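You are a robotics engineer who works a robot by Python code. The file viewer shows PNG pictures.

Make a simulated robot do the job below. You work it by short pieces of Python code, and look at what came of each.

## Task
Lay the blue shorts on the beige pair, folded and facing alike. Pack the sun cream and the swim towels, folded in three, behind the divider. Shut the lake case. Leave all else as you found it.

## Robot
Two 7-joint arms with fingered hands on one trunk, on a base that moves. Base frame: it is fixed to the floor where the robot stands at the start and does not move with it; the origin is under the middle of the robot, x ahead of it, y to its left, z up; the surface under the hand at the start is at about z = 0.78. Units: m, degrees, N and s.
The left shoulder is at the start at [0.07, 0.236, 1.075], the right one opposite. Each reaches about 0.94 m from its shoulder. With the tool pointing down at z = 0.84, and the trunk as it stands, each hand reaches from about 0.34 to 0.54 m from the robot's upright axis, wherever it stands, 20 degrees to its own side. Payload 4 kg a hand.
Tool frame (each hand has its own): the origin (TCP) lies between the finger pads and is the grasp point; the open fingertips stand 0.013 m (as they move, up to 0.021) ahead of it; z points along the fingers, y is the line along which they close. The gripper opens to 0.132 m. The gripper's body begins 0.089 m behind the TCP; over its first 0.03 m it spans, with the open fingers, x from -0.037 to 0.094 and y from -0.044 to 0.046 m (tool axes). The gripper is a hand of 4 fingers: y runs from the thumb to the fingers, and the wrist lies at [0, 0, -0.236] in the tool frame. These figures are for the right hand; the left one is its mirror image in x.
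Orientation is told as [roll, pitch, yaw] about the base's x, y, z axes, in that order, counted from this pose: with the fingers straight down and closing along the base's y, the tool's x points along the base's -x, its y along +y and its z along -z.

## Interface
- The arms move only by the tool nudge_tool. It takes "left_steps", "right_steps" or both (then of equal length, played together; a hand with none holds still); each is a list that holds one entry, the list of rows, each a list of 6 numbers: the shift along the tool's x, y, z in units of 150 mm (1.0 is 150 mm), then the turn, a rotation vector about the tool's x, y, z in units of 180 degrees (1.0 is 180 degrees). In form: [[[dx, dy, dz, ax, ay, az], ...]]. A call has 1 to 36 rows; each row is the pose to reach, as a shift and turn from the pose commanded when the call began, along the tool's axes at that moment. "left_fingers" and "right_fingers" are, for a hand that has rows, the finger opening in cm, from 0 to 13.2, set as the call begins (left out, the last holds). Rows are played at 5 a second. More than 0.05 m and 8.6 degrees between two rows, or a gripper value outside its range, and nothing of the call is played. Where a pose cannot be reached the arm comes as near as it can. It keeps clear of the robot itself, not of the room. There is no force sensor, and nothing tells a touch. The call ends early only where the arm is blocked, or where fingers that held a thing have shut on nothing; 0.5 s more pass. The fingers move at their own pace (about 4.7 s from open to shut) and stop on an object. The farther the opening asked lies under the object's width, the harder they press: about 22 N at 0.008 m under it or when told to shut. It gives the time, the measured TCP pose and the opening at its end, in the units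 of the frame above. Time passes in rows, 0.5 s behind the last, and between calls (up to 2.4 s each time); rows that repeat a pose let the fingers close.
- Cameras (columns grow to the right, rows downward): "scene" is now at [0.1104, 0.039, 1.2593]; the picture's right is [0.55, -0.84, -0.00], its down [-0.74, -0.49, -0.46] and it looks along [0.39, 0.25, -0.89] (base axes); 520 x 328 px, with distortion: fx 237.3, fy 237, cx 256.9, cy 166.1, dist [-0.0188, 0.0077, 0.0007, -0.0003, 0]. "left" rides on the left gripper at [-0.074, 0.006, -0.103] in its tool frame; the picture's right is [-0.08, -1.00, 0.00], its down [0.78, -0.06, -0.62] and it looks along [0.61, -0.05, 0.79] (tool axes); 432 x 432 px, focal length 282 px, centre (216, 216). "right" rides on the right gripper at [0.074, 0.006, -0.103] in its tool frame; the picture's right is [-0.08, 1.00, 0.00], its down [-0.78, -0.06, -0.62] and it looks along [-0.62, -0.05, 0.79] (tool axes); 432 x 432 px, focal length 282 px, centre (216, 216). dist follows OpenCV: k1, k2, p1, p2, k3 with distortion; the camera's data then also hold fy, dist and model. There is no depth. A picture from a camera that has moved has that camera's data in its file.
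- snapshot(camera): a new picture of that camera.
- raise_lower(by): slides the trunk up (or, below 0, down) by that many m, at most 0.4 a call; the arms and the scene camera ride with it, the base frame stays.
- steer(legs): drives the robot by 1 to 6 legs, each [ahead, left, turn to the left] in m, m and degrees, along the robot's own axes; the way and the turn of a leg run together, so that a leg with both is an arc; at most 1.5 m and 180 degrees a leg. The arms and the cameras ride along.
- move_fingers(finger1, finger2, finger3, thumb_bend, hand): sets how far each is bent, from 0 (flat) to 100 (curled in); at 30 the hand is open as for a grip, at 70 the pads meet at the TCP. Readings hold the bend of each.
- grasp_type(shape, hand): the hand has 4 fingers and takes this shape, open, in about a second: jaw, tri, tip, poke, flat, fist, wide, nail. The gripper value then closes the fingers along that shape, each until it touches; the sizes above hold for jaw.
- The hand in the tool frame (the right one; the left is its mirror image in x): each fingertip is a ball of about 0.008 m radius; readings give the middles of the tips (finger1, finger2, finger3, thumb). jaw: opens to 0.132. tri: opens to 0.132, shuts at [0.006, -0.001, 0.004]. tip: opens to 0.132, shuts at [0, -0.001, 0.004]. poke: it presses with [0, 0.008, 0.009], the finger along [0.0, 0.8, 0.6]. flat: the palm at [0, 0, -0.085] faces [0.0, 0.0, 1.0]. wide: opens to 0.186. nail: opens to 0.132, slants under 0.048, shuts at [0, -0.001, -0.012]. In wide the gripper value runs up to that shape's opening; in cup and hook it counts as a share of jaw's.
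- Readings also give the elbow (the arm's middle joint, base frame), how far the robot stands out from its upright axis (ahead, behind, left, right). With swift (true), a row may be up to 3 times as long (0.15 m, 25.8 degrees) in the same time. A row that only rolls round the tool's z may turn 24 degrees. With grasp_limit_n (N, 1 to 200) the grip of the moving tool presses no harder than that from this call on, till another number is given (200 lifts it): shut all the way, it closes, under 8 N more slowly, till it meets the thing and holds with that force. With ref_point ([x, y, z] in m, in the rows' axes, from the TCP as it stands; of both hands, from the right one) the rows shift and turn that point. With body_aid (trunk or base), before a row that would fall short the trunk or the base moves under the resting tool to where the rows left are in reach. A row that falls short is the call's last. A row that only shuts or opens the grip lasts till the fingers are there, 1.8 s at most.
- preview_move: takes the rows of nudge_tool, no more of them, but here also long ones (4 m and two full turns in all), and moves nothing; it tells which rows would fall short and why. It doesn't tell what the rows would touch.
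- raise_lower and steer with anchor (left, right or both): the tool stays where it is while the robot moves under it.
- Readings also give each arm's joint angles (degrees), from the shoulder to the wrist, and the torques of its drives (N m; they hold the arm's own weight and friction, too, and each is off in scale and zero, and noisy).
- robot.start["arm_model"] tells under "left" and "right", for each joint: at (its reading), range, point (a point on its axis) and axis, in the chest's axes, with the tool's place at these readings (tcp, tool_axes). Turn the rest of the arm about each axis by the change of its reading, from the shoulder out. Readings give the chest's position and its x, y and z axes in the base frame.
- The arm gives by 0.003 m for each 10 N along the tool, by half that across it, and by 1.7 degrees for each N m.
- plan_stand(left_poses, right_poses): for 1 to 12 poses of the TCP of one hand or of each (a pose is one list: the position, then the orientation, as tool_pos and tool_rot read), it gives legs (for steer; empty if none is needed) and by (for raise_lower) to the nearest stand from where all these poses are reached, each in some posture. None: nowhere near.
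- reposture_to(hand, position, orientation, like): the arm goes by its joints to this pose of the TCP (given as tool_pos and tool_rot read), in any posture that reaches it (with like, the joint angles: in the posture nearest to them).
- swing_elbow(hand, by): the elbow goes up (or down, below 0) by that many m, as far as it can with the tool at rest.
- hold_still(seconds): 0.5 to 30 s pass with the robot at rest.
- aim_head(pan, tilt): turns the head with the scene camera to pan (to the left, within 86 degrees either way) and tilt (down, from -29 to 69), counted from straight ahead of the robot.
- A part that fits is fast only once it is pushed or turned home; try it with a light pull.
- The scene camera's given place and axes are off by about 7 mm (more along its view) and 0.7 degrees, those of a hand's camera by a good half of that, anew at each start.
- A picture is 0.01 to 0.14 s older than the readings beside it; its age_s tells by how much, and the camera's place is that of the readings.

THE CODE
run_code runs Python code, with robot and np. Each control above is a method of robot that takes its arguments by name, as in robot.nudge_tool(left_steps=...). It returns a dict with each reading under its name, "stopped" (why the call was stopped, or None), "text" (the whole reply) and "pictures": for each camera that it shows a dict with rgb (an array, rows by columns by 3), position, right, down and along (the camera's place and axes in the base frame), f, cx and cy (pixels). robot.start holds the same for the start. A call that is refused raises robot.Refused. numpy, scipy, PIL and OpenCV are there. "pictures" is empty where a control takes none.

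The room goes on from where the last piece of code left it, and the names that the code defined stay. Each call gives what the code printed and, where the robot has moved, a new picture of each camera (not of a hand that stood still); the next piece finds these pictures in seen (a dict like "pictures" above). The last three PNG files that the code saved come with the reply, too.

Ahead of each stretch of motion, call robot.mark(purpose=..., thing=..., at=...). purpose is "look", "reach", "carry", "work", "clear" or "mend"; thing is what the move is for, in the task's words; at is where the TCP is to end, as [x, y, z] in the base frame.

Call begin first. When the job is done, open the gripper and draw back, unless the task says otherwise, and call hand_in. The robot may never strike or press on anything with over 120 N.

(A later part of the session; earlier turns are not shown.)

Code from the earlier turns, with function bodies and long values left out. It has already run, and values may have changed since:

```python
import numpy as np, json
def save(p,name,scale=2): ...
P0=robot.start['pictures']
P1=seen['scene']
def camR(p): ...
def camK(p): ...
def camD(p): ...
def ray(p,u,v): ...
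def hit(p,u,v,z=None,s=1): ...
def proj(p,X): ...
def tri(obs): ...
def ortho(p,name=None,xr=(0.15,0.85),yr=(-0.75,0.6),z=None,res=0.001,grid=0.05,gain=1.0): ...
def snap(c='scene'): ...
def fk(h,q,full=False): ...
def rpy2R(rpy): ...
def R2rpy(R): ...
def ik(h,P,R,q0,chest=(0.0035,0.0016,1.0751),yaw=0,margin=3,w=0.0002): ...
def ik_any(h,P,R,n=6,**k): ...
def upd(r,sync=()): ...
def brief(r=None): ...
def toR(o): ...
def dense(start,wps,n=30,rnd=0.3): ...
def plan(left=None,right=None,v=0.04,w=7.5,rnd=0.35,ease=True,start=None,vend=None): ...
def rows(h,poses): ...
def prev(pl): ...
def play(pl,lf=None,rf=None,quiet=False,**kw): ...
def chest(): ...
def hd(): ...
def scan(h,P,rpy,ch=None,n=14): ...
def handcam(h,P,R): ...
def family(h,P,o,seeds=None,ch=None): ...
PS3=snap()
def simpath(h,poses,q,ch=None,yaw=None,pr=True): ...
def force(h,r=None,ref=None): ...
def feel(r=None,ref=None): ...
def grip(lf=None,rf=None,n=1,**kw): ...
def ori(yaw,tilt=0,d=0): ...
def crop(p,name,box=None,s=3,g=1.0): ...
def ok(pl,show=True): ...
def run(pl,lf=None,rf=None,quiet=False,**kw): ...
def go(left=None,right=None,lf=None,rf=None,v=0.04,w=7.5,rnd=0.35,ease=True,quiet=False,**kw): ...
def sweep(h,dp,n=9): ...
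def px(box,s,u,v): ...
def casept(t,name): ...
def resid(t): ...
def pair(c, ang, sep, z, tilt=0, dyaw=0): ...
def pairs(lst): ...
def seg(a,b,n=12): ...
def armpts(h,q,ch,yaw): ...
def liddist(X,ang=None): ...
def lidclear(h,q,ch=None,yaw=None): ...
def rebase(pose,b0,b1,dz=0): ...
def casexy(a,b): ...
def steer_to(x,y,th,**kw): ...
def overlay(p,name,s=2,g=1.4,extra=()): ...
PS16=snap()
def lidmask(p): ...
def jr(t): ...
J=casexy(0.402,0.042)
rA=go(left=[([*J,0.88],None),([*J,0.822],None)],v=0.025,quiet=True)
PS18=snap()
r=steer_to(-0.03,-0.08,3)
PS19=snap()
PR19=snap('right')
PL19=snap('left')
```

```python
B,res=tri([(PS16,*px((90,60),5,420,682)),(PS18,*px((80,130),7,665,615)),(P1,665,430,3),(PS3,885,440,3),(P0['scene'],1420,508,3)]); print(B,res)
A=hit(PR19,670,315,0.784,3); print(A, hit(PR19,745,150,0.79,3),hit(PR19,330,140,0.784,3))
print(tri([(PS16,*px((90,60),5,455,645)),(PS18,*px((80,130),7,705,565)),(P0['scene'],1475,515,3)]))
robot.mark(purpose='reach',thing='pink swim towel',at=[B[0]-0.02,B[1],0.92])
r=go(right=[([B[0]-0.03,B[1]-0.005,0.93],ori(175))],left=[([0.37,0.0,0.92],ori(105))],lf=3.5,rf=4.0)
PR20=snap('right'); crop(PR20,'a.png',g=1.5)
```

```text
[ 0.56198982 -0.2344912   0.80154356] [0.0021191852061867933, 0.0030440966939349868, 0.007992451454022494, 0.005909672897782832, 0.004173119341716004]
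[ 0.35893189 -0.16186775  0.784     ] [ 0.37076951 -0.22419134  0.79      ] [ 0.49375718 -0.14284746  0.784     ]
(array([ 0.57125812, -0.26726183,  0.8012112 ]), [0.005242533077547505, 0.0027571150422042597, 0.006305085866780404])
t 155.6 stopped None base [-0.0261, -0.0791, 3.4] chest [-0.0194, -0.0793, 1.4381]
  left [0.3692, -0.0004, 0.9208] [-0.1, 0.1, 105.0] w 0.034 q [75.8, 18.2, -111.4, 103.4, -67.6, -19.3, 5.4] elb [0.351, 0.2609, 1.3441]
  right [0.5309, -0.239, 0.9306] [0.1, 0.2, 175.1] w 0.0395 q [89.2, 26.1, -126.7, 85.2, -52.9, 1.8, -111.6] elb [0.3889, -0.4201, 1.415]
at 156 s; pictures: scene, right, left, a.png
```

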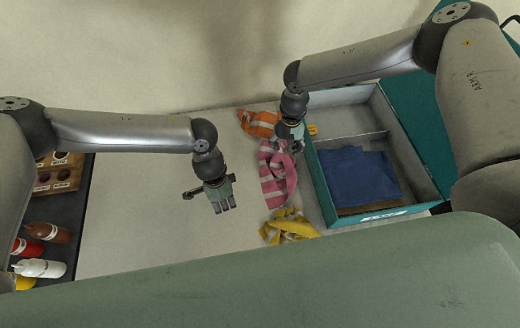

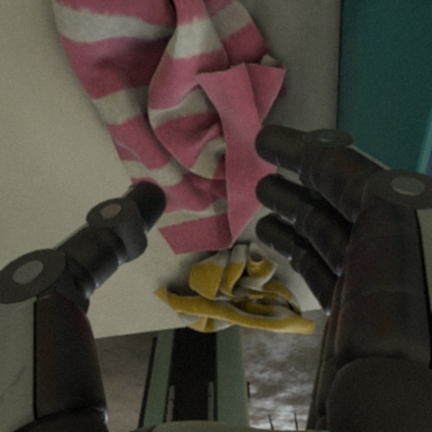

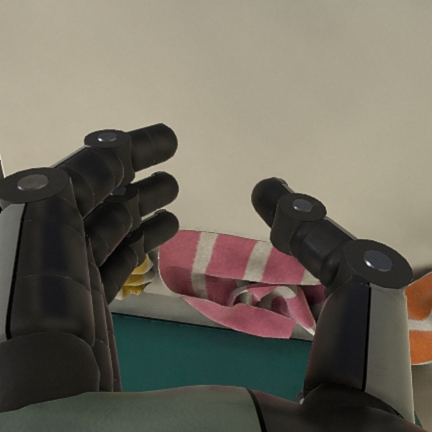

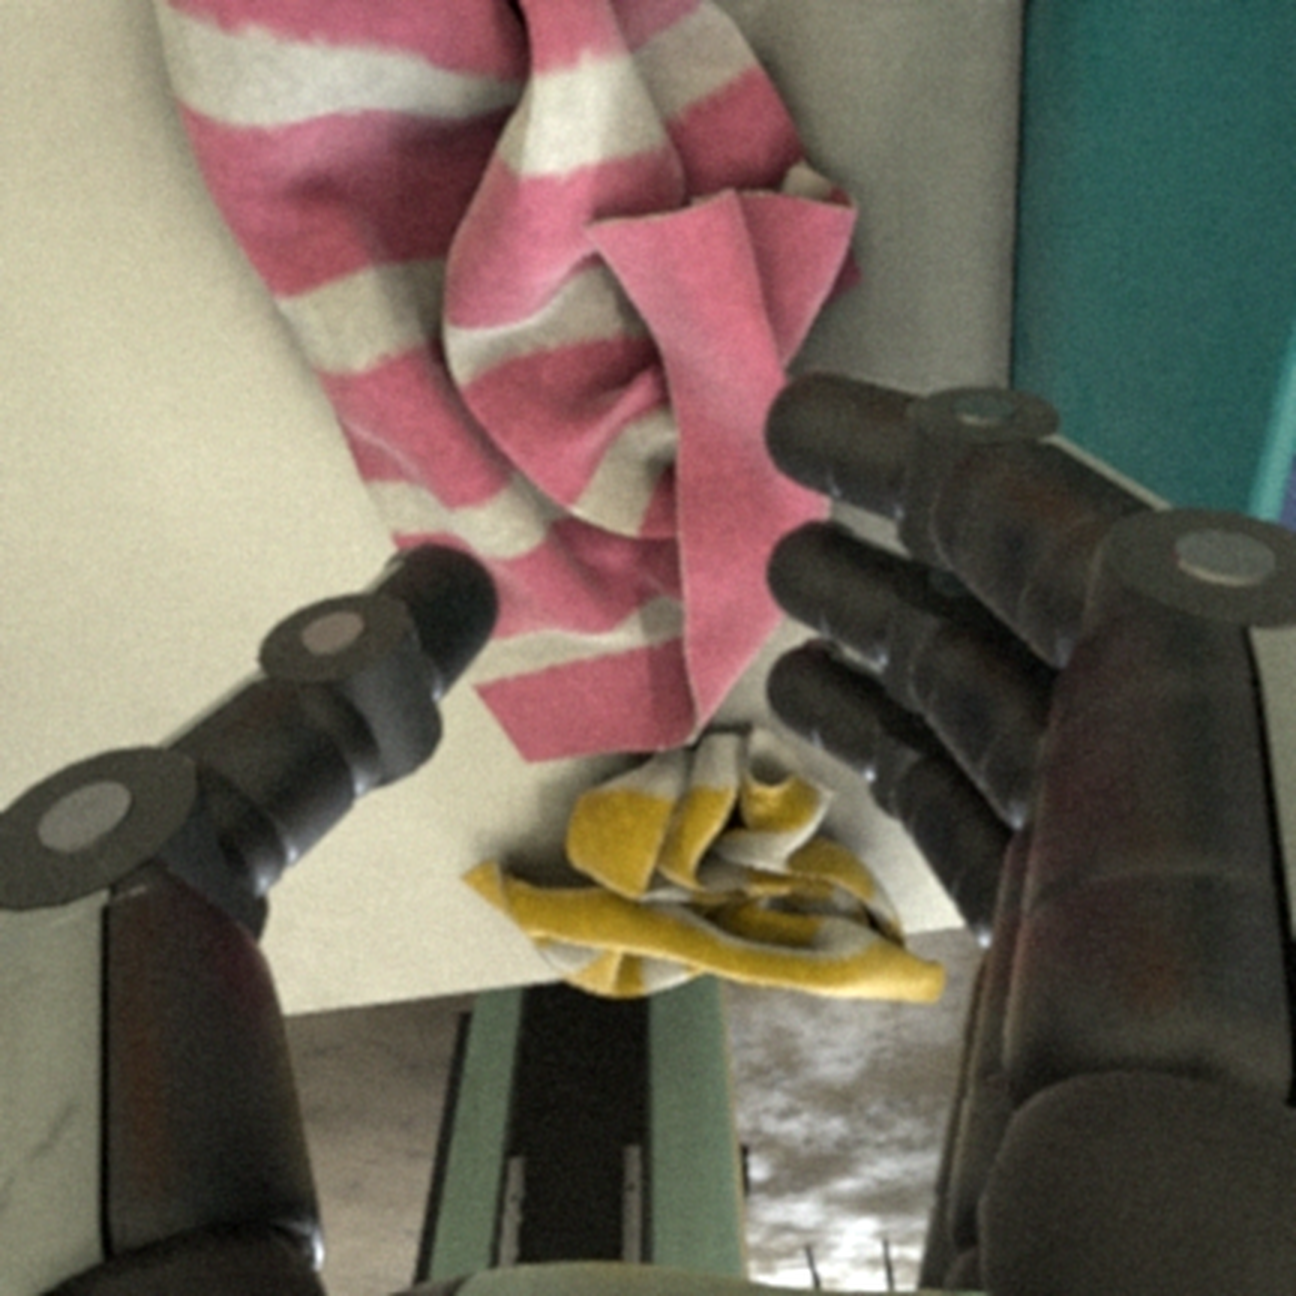

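```python
PL20=snap('left'); crop(PL20,'a.png',(140,210,340,360),7,1.3)
def epi(pa,uva,pb,zs):
    for z in zs:
        X=hit(pa,*uva,z); print('  ',X.round(3),proj(pb,X)[0].round(1))
uvB=px((0,0),3,585,232)
print(tri([(PR20,*uvB),(PS16,*px((90,60),5,420,682)),(PS18,*px((80,130),7,665,615)),(P1,665,430,3),(PS3,885,440,3)]))
for z in (0.80,0.81,0.82,0.83,0.84):
    X=hit(PR20,*uvB,z); print(X.round(3),((proj(PL20,X)[0]-[140,210]+.5)*7).round())
```

```text
(array([ 0.55855489, -0.23319401,  0.80786213]), [0.006089312812747936, 0.0034753517196860003, 0.004375024664522148, 0.006002501634837573, 0.006492083423529616])
[ 0.559 -0.227  0.8  ] [1053.  736.]
[ 0.561 -0.228  0.81 ] [1070.  786.]
[ 0.563 -0.229  0.82 ] [1087.  838.]
[ 0.564 -0.23   0.83 ] [1105.  892.]
[ 0.566 -0.231  0.84 ] [1124.  948.]
at 156 s; pictures: a.png
```

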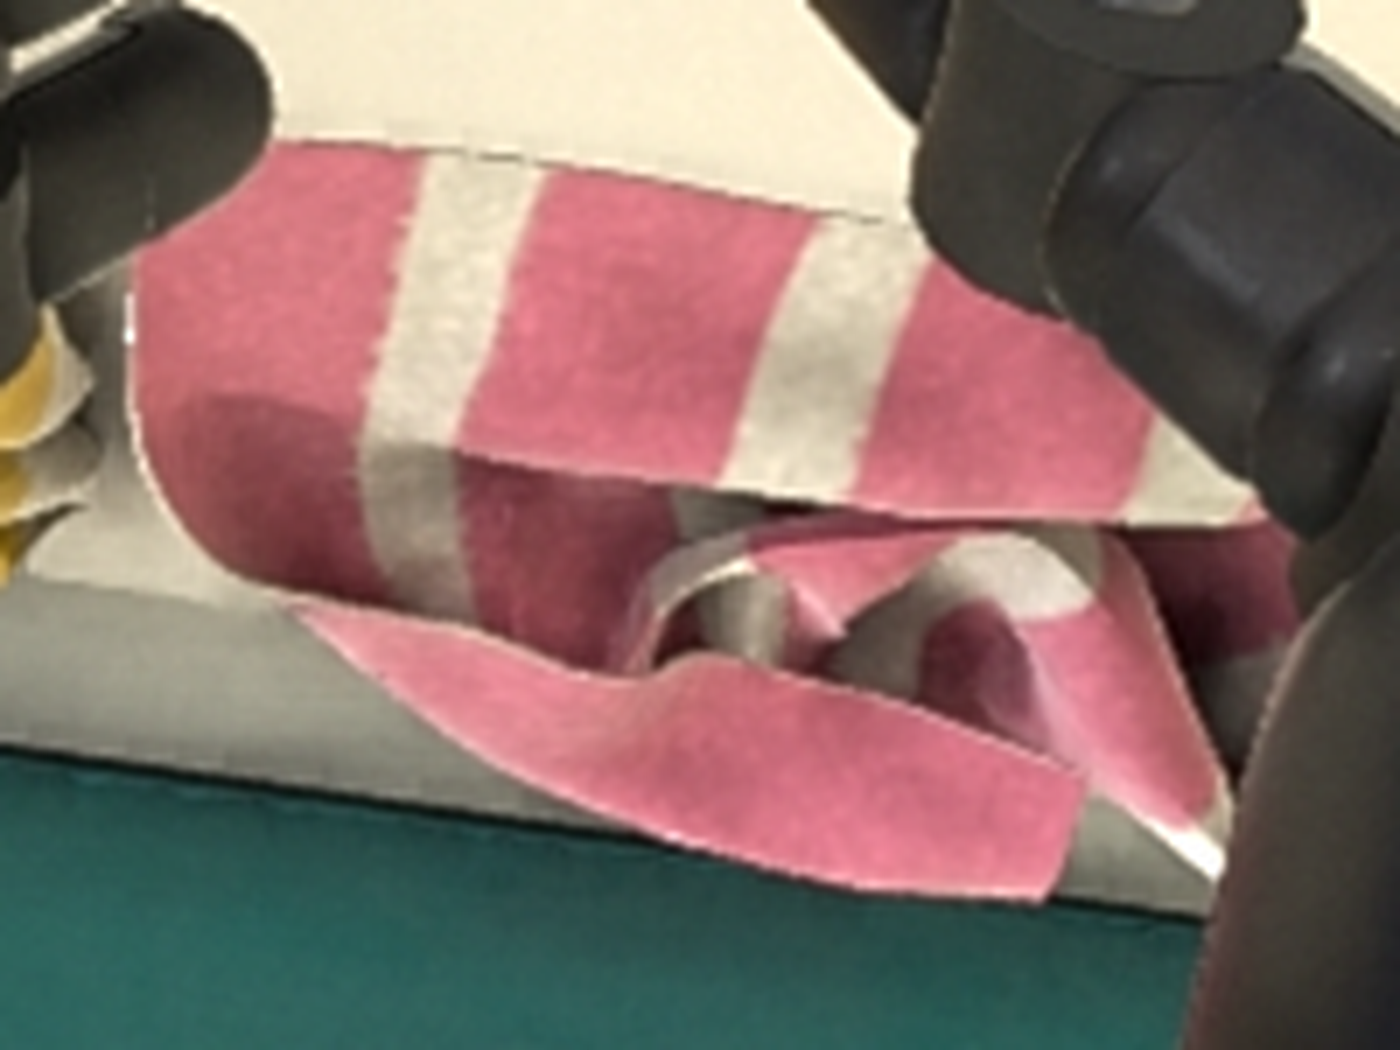

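```python
def onpoly(pa,uva,pb,poly,zr=(0.78,0.9)):
    poly=np.array(poly,float); Q=np.vstack([seg(poly[i],poly[i+1],40) for i in range(len(poly)-1)]); best=None
    for z in np.arange(*zr,0.0005):
        X=hit(pa,*uva,z); d=np.linalg.norm(Q-proj(pb,X)[0],axis=1).min()
        if best is None or d<best[0]: best=(d,X)
    return best[1].round(3),round(best[0],1)
Lp=lambda pts:[px((140,210),7,*q) for q in pts]
edge=Lp([(1085,775),(950,715),(800,675),(700,655),(640,682),(560,670),(450,625),(300,602),(200,560),(140,450)])
for q in [(585,232),(625,290),(660,345),(677,430),(682,550),(690,680)]: print('edge',onpoly(PR20,px((0,0),3,*q),PL20,edge))
ridge=Lp([(1045,902),(850,888),(680,840),(500,770),(400,700)])
for q in [(735,190),(760,290),(785,370)]: print('ridge',onpoly(PR20,px((0,0),3,*q),PL20,ridge))
arch=Lp([(750,560),(850,540),(950,535),(1060,535),(1120,545),(1170,650),(1230,790)])
for q in [(450,260),(448,350),(490,440),(500,150)]: print('arch',onpoly(PR20,px((0,0),3,*q),PL20,arch))
print(tri([(PR20,*px((0,0),3,595,265)),(PL20,*px((140,210),7,1010,610))]))
```

```text
edge (array([ 0.56 , -0.227,  0.805]), np.float64(0.2))
edge (array([ 0.542, -0.234,  0.795]), np.float64(0.1))
edge (array([ 0.524, -0.24 ,  0.788]), np.float64(0.2))
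edge (array([ 0.497, -0.242,  0.787]), np.float64(0.2))
edge (array([ 0.462, -0.238,  0.8  ]), np.float64(0.1))
edge (array([ 0.408, -0.233,  0.8  ]), np.float64(0.2))
ridge (array([ 0.564, -0.264,  0.813]), np.float64(0.3))
ridge (array([ 0.542, -0.268,  0.814]), np.float64(0.2))
ridge (array([ 0.519, -0.273,  0.81 ]), np.float64(0.1))
arch (array([ 0.555, -0.187,  0.783]), np.float64(0.1))
arch (array([ 0.533, -0.181,  0.791]), np.float64(0.1))
arch (array([ 0.506, -0.186,  0.794]), np.float64(0.2))
arch (array([ 0.579, -0.208,  0.79 ]), np.float64(0.1))
(array([ 0.54829792, -0.22288659,  0.77668555]), [0.0037493710202389065, 0.003749371020238987])
at 156 s; pictures: none, as the robot has not moved
```

```python
robot.mark(purpose='reach',thing='pink swim towel',at=[0.54,-0.24,0.845])
rA=go(right=[([0.54,-0.240,0.848],ori(177,25,-93))],left=[([0.368,-0.17,0.84],ori(100,2,10))],rf=3.2,lf=3.2,v=0.035)
PR21=snap('right'); PL21=snap('left'); crop(PR21,'a.png',g=1.5); crop(PL21,'b.png',g=1.2)
```

```text
t 158.0 stopped None base [-0.0262, -0.0791, 3.3] chest [-0.0197, -0.0794, 1.439]
  left [0.3673, -0.17, 0.8406] [-1.9, 0.1, 99.9] w 0.0322 q [64.4, -11.5, -114.5, 68.6, -63.2, -18.7, -1.9] elb [0.3319, 0.081, 1.2832]
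  right [0.5389, -0.2397, 0.8481] [24.9, 0.1, 176.8] w 0.0308 q [72.0, -1.8, -131.1, 45.1, -70.2, 1.1, -117.5] elb [0.3791, -0.256, 1.3132]
at 158 s; pictures: scene, right, left, a.png, b.png
```

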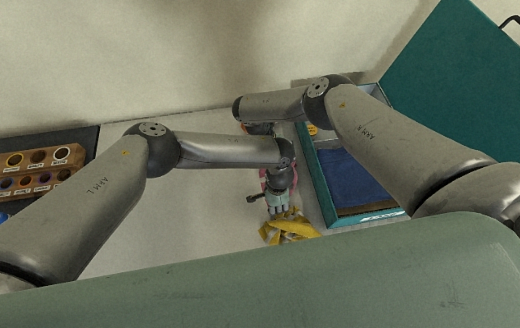

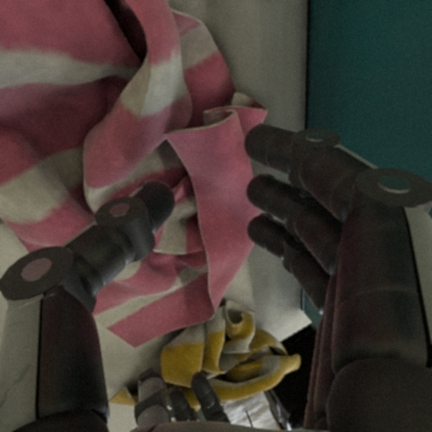

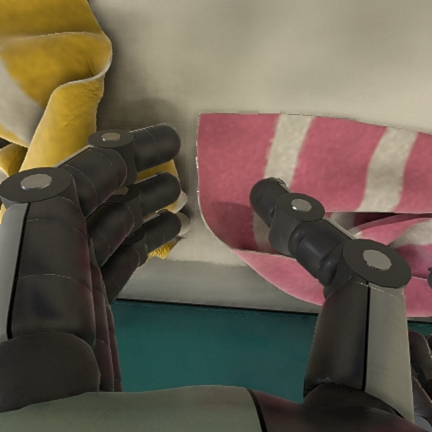

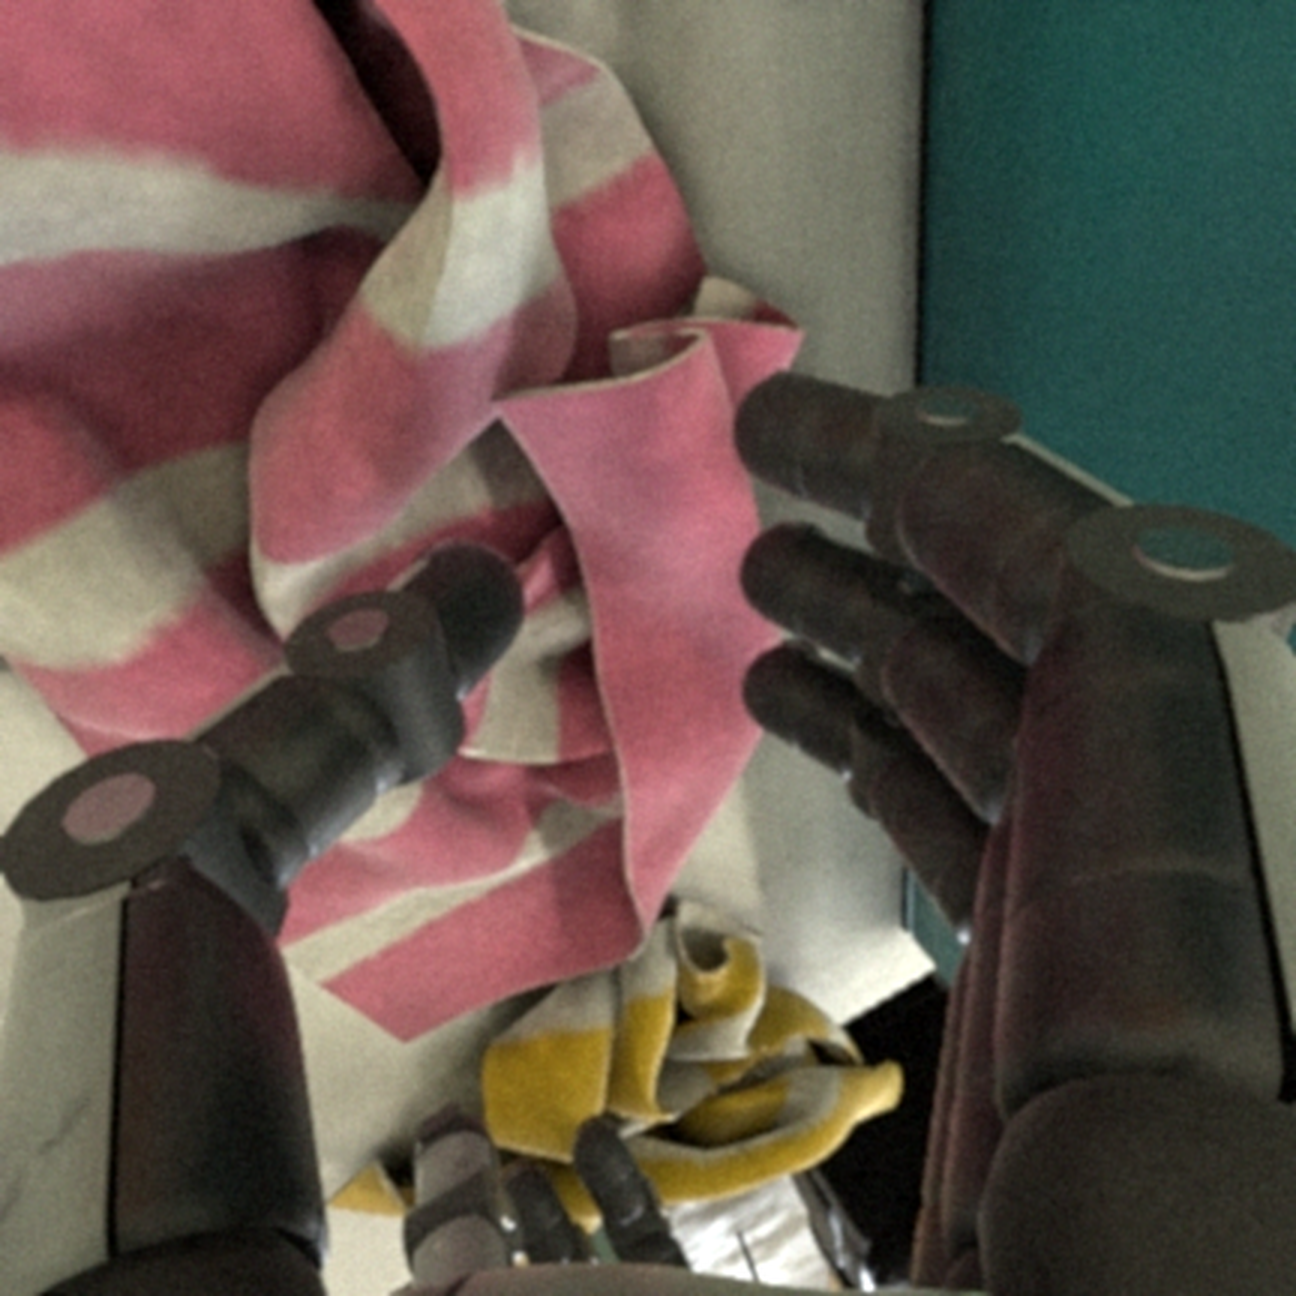

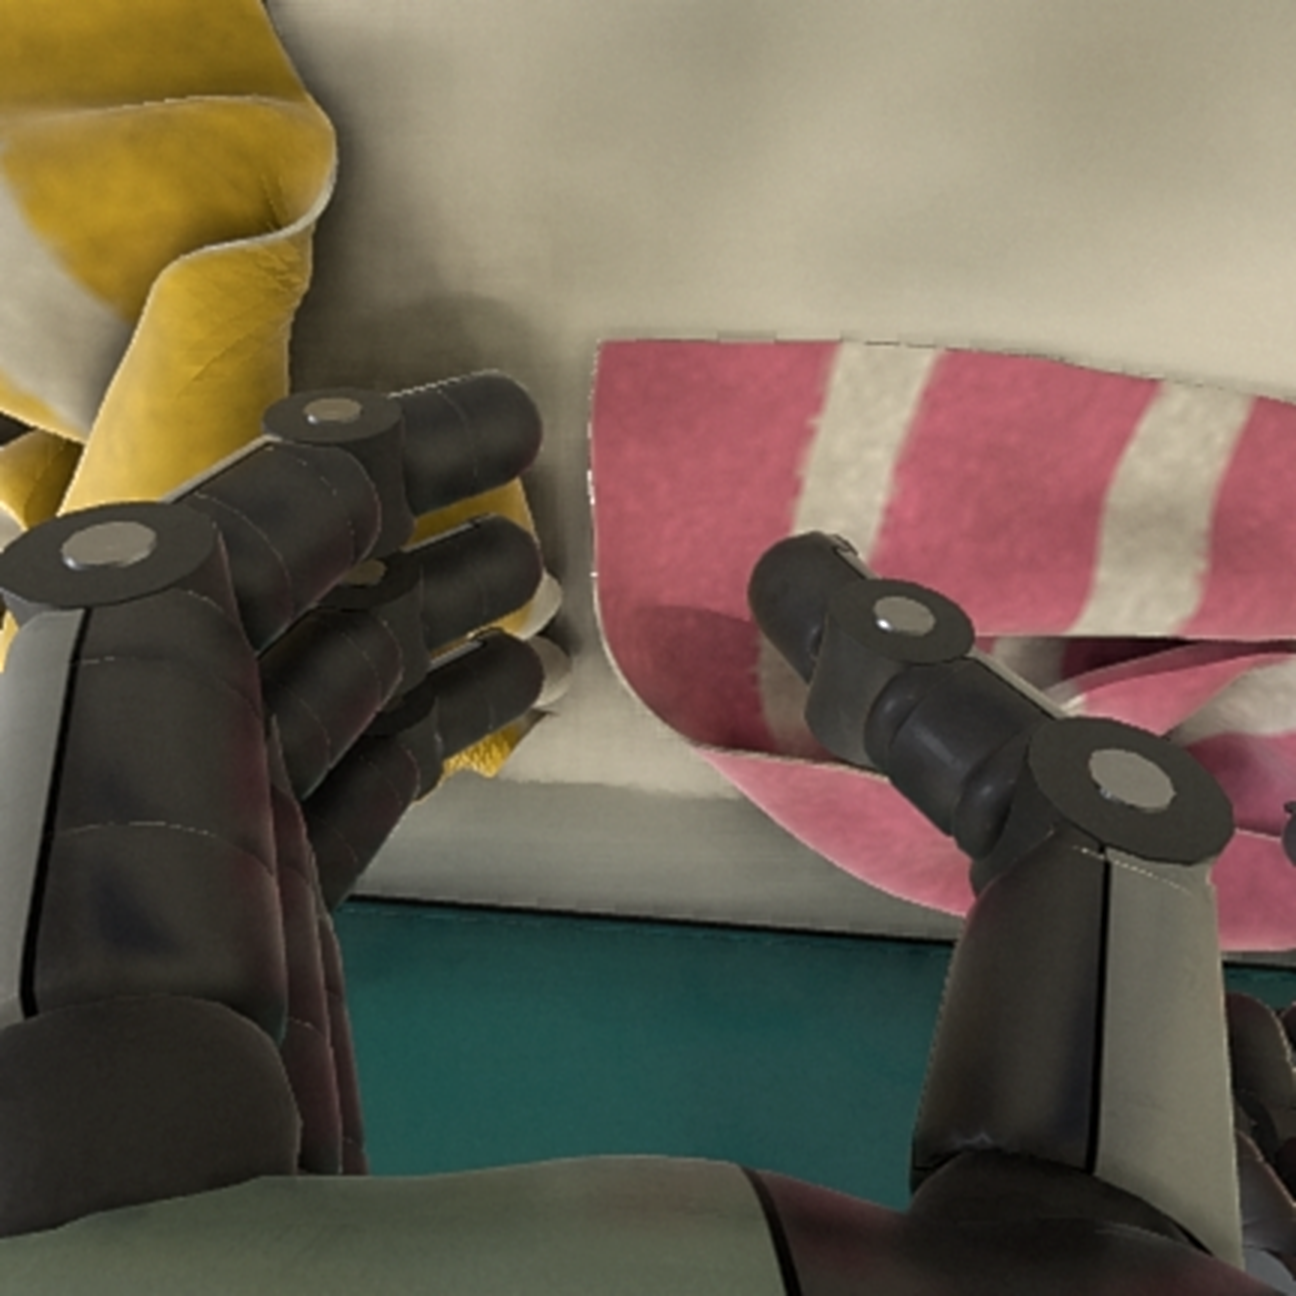

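```python
T3=lambda a,b:[np.round(x,3) for x in tri([(PR20,*a,3),(PR21,*b,3)])]
print('tip',T3((585,232),(497,403))); print('ridge',T3((735,190),(705,333))); print('far',T3((855,208),(803,330))); print('A',T3((528,762),(405,1040)))
print('stripe/edge',T3((448,335),(255,545)))
e21=[px((0,0),3,*q) for q in [(497,403),(530,460),(565,515),(585,570),(597,660),(620,770),(630,880)]]
for q in [(605,262),(625,290),(645,320),(660,345),(677,430),(682,550)]: print('edge',onpoly(PR20,px((0,0),3,*q),PR21,e21))
s21=[px((0,0),3,*q) for q in [(310,600),(400,550),(480,515),(540,500)]]
for q in [(520,358),(570,342),(620,337)]: print('stripe lower',onpoly(PR20,px((0,0),3,*q),PR21,s21))
print('A left',hit(PL21,598,341,0.785,3),hit(PL21,595,570,0.785,3),hit(PL21,900,345,0.785,3))
```

```text
tip [array([ 0.564, -0.23 ,  0.82 ]), array([0.002, 0.002])]
ridge [array([ 0.567, -0.264,  0.824]), array([0.001, 0.001])]
far [array([ 0.556, -0.293,  0.806]), array([0.001, 0.001])]
A [array([ 0.355, -0.158,  0.776]), array([0.001, 0.001])]
stripe/edge [array([ 0.539, -0.184,  0.789]), array([0.003, 0.003])]
edge (array([ 0.557, -0.232,  0.825]), np.float64(0.1))
edge (array([ 0.548, -0.235,  0.82 ]), np.float64(0.1))
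edge (array([ 0.539, -0.239,  0.814]), np.float64(0.2))
edge (array([ 0.53 , -0.241,  0.806]), np.float64(0.2))
edge (array([ 0.504, -0.242,  0.802]), np.float64(0.2))
edge (array([ 0.47 , -0.239,  0.812]), np.float64(0.1))
stripe lower (array([ 0.526, -0.199,  0.784]), np.float64(0.2))
stripe lower (array([ 0.527, -0.214,  0.782]), np.float64(0.0))
stripe lower (array([ 0.525, -0.229,  0.78 ]), np.float64(2.7))
A left [ 0.3539167  -0.14969592  0.785     ] [ 0.36402981 -0.19910349  0.785     ] [ 0.40921224 -0.13684969  0.785     ]
at 158 s; pictures: none, as the robot has not moved
```

```python
robot.mark(purpose='reach',thing='pink swim towel',at=[0.543,-0.240,0.822])
r=go(right=[([0.543,-0.237,0.8225],ori(177,35,-93))],left=[([0.371,-0.167,0.7935],ori(101,1,11))],rf=4.0,v=0.015,w=4); feel(r,rA)
crop(snap('right'),'a.png',g=1.5,s=2); crop(snap('left'),'b.png',g=1.2,s=2)
```

```text
t 163.3 stopped None base [-0.0261, -0.0791, 3.4] chest [-0.0202, -0.0788, 1.4387]
  left [0.3712, -0.1666, 0.794] [-1.2, 0.3, 101.0] w 0.0322 q [29.0, -6.9, -61.5, 57.6, -59.8, -65.6, -55.4] elb [0.213, 0.1019, 1.1469]
  right [0.5423, -0.2372, 0.8242] [34.9, 0.2, 176.8] w 0.0384 q [53.5, -9.4, -64.0, 8.0, -58.3, -65.8, -170.9] elb [0.3329, -0.2088, 1.249]
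  left dev mm [0.2 0.4 0.5] w 0.0322 bend [60.0, 60.0, 60.0, 60.0] tipz [0.0052, 0.0051, 0.006, 0.0034] tq [12.95, -9.07, 3.16, 5.73, -0.13, -0.19, 0.12] F [ 11.8  -1.6 -13.4]
  right dev mm [-0.7 -0.2  1.7] w 0.0384 bend [58.0, 58.0, 58.0, 58.0] tipz [0.0061, 0.0053, 0.0056, 0.004] tq [16.44, -1.85, 2.32, 5.32, -0.24, -0.39, 0.19] F [-12.   -5.2  14.6]
at 163 s; pictures: scene, right, left, a.png, b.png
```

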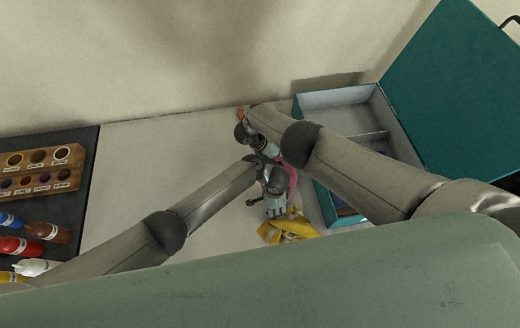

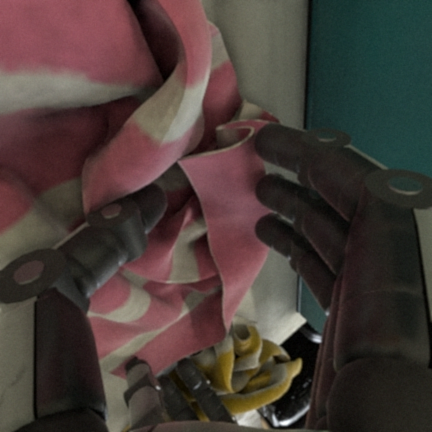

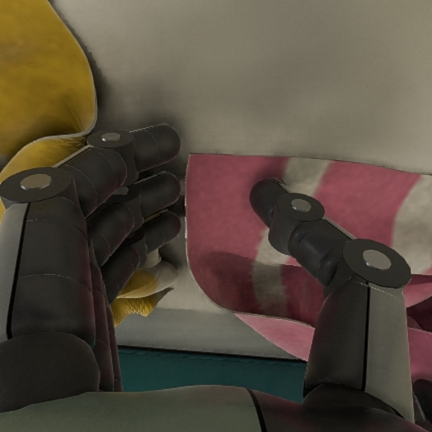

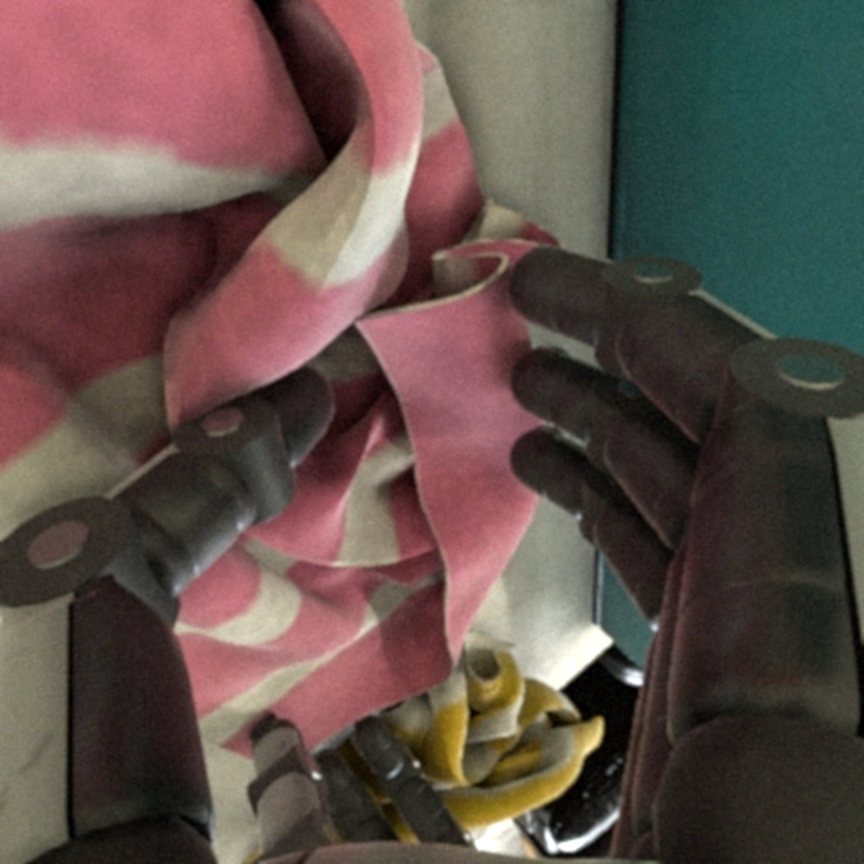

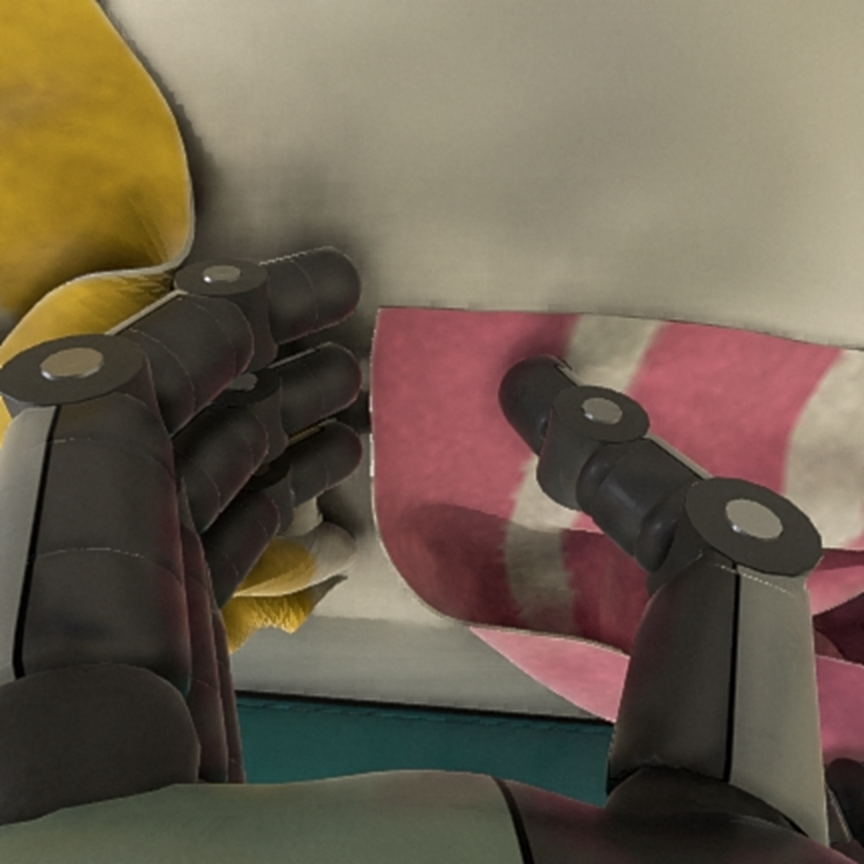

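```python
robot.mark(purpose='work',thing='pink swim towel',at=[0.544,-0.251,0.817])
r=go(left=[([0.371,-0.167,0.7915],None)],right=[([0.544,-0.243,0.820],None)],v=0.01,quiet=True); feel(r,r)
pl={'left':sweep('left',[0.013,0.0025,0],6),'right':sweep('right',[0.001,-0.008,-0.002],6)}
pl['left']+=[(pl['left'][-1][0]+np.array([0,0,0.002]),pl['left'][-1][1])]*2; pl['right']+=[pl['right'][-1]]*2
r=run(pl,lf=0,rf=0); print(r['left_fingertips'],r['right_fingertips'])
crop(snap('right'),'a.png',g=1.5,s=2); crop(snap('left'),'b.png',g=1.2,s=2)
```

```text
left dev mm [ 0.3 -0.3  1.9] w 0.0322 bend [60.0, 60.0, 60.0, 60.0] tipz [0.0052, 0.0051, 0.0049, 0.0034] tq [12.08, -8.85, 2.56, 5.24, 0.16, -0.12, 0.11] F [-0. -0. -0.]
  right dev mm [-1.  -0.7  2. ] w 0.0384 bend [58.0, 58.0, 58.0, 58.0] tipz [0.0061, 0.0053, 0.0056, 0.004] tq [16.49, -2.04, 2.08, 4.58, -0.15, -0.41, 0.03] F [-0. -0. -0.]
t 166.5 stopped None base [-0.0261, -0.079, 3.4] chest [-0.0204, -0.0791, 1.4374]
  left [0.3841, -0.1637, 0.7951] [-1.2, 0.2, 101.1] w 0.0 q [30.4, -7.3, -60.9, 55.7, -59.8, -64.7, -56.4] elb [0.2199, 0.1, 1.151]
  right [0.5446, -0.2513, 0.82] [34.9, 0.2, 176.8] w 0.0 q [51.7, -5.4, -61.2, 14.1, -58.8, -69.2, -171.2] elb [0.3329, -0.2329, 1.237]
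[[-0.0236, -0.0082, 0.0001], [-0.0006, 0.0081, 0.0068], [0.0226, -0.0108, -0.0001], [0.0003, 0.001, -0.0014]] [[0.0224, -0.0086, -0.0003], [-0.0008, 0.0104, 0.0081], [-0.023, -0.0063, -0.0004], [0.0005, 0.0017, -0.0001]]
at 167 s; pictures: scene, right, left, a.png, b.png
```

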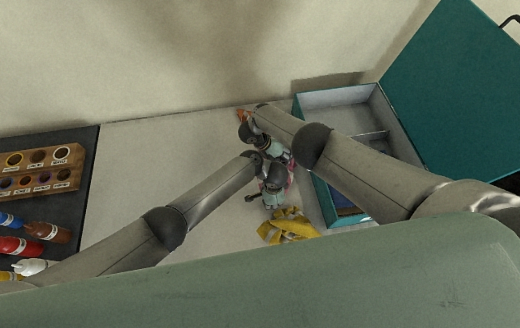

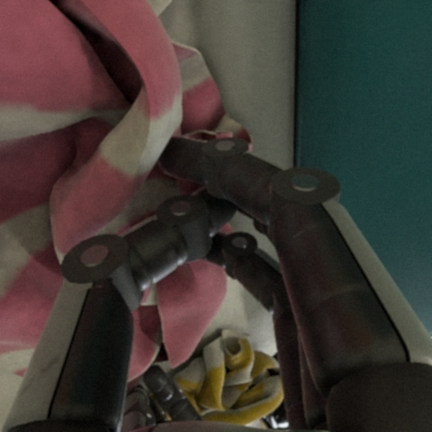

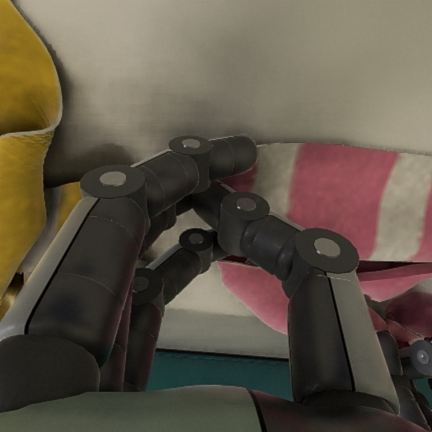

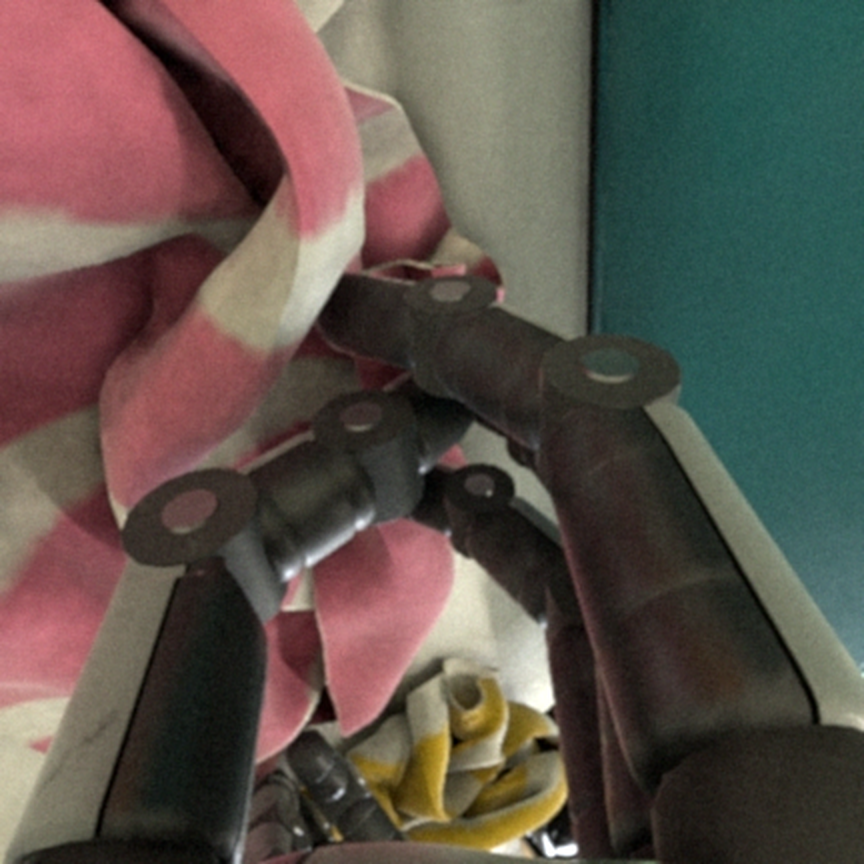

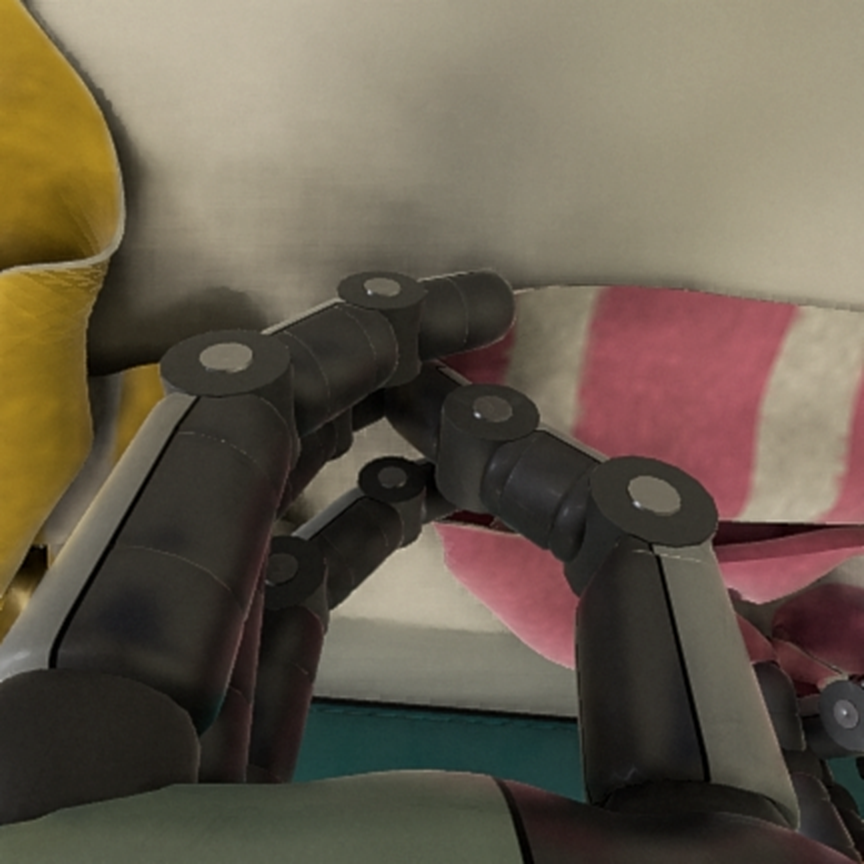

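```python
robot.mark(purpose='mend',thing='pink swim towel',at=[0.54,-0.245,0.85])
r=go(left=[([0.395,-0.16,0.825],ori(101,-2,11))],right=[([0.545,-0.250,0.852],ori(168,20,-100))],lf=3.6,rf=4.0,v=0.008,w=3)
PR22=snap('right'); PL22=snap('left'); crop(PR22,'a.png',g=1.5); crop(PL22,'b.png',g=1.2)
```

```text
t 169.3 stopped None base [-0.0261, -0.0791, 3.3] chest [-0.0201, -0.08, 1.4372]
  left [0.3946, -0.1601, 0.8254] [2.1, 0.0, 101.0] w 0.0349 q [31.7, -9.5, -52.4, 54.4, -71.4, -67.9, -52.4] elb [0.229, 0.0899, 1.1599]
  right [0.5443, -0.2506, 0.854] [19.9, 0.9, 168.0] w 0.04 q [49.8, 8.2, -53.0, 38.5, -83.3, -62.4, -144.5] elb [0.3369, -0.3182, 1.2278]
at 169 s; pictures: scene, right, left, a.png, b.png
```

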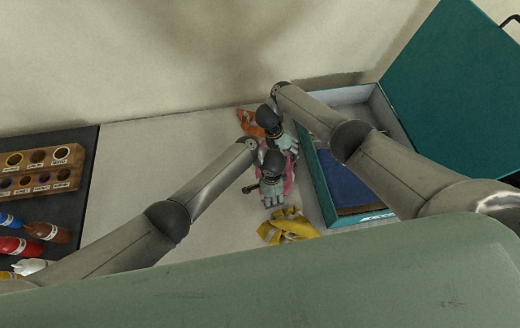

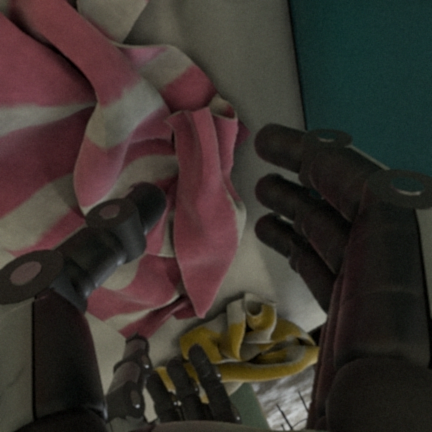

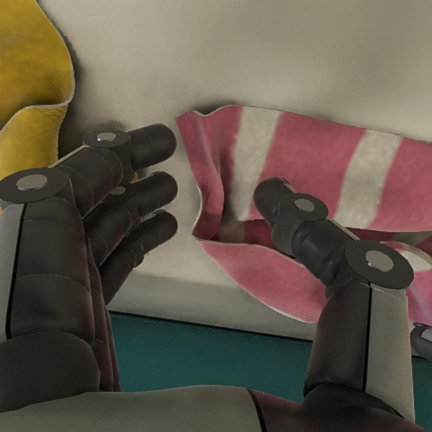

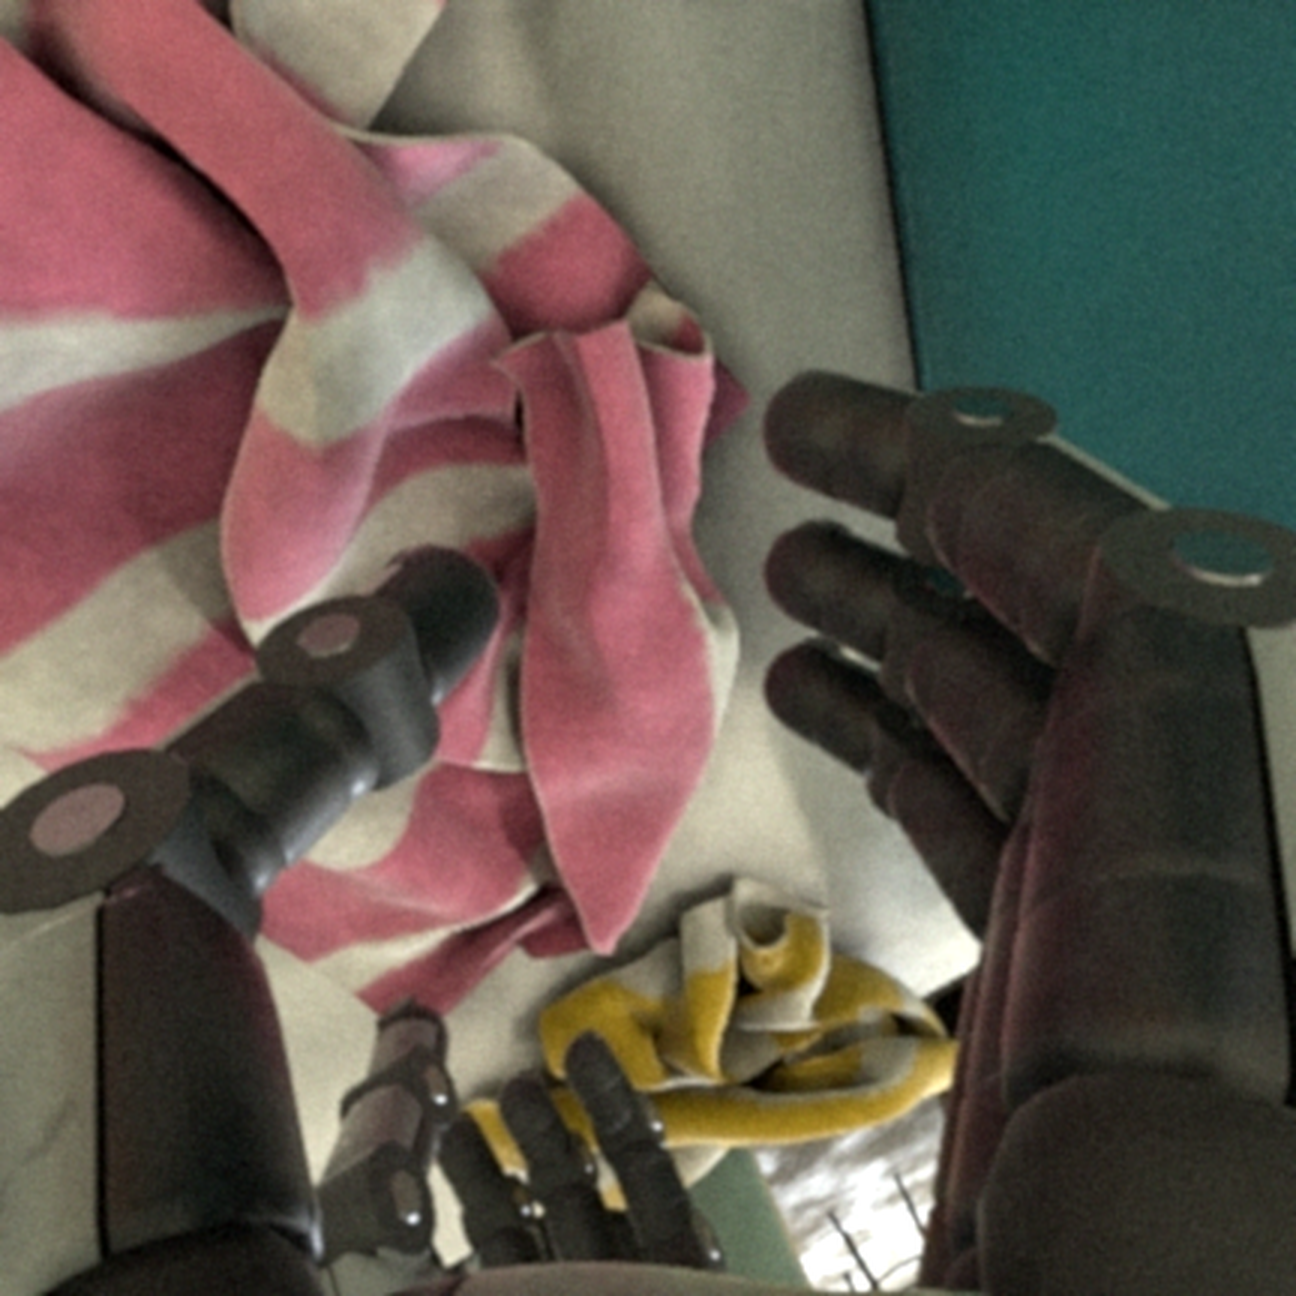

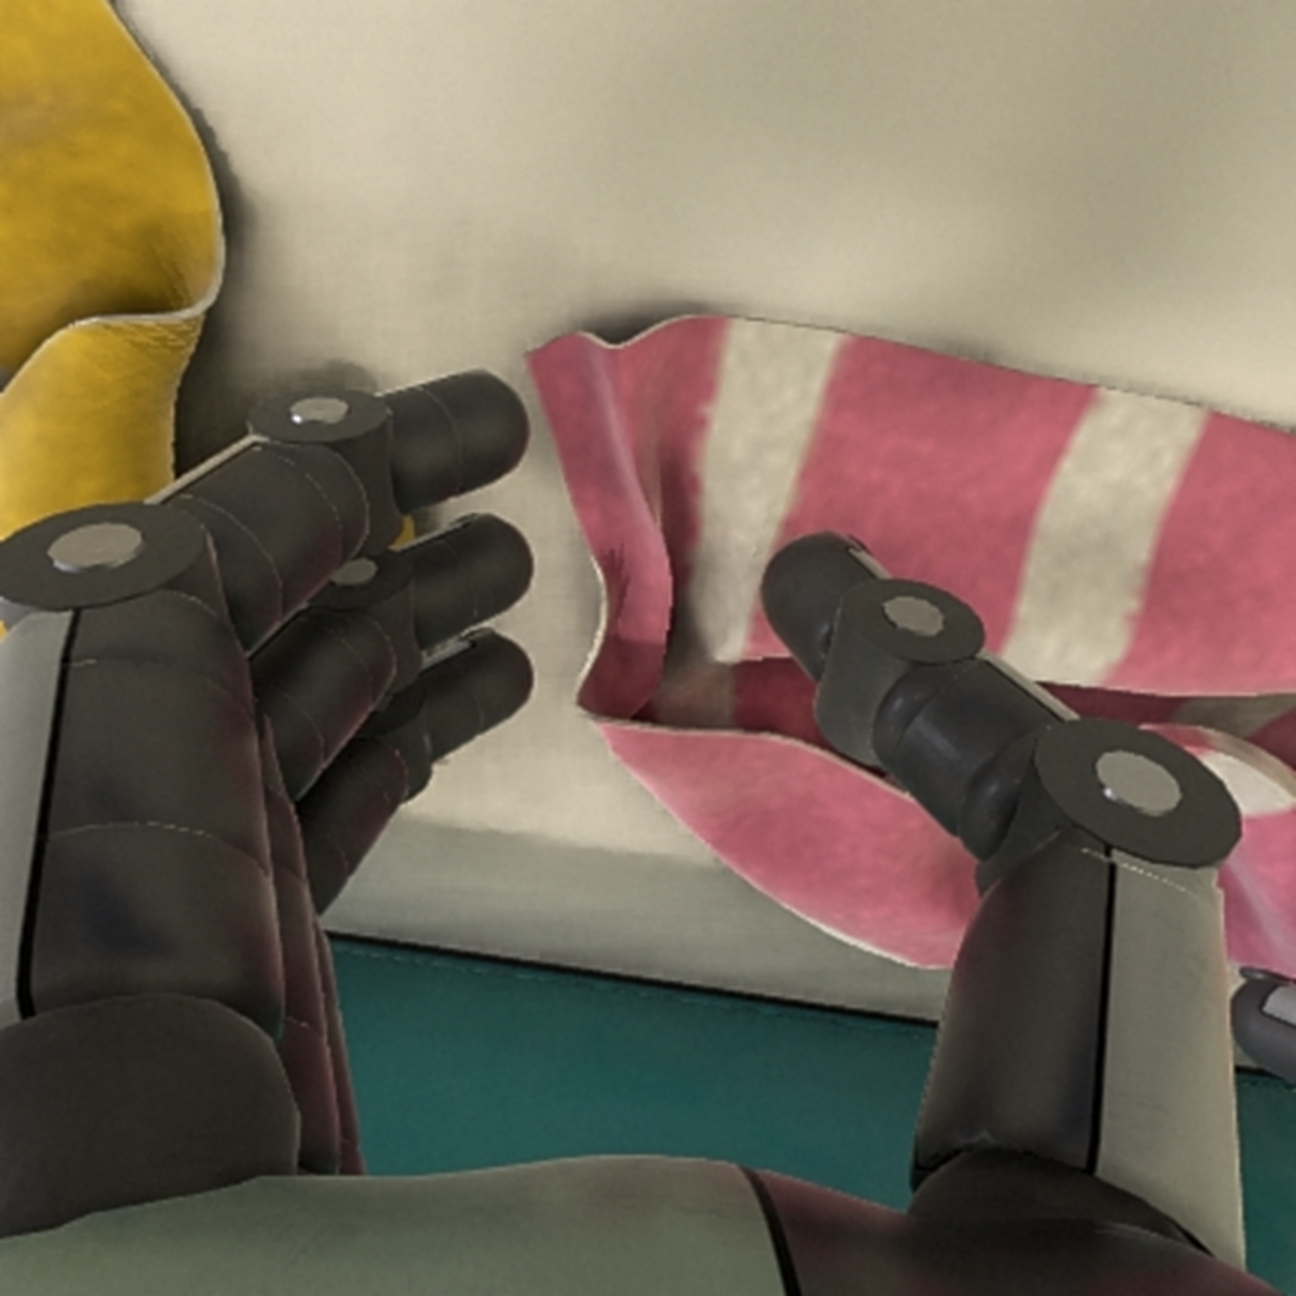

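```python
for nm,q,z in [('tip',(495,362),0.812),('ridge',(625,320),0.822),('S',(705,350),0.808),('edge',(530,480),0.803),('ridge2',(660,480),0.818),('darkcorner',(750,400),0.786)]: print(nm,hit(PR22,*q,z,3).round(3))
for q in [(527,353),(575,500),(605,600),(730,318),(1095,385)]: print(hit(PL22,*q,0.785,3).round(3))
print(ok(plan(left=[([0.405,-0.158,0.7925],ori(96,-2,6))],right=[([0.547,-0.252,0.803],ori(175,5,-95))])))
```

```text
tip [ 0.574 -0.246  0.812]
ridge [ 0.575 -0.267  0.822]
S [ 0.559 -0.283  0.808]
edge [ 0.547 -0.244  0.803]
ridge2 [ 0.544 -0.266  0.818]
darkcorner [ 0.535 -0.298  0.786]
[ 0.366 -0.141  0.785]
[ 0.38  -0.166  0.785]
[ 0.391 -0.187  0.785]
[ 0.397 -0.126  0.785]
[ 0.46  -0.119  0.785]
True
at 169 s; pictures: scene
```

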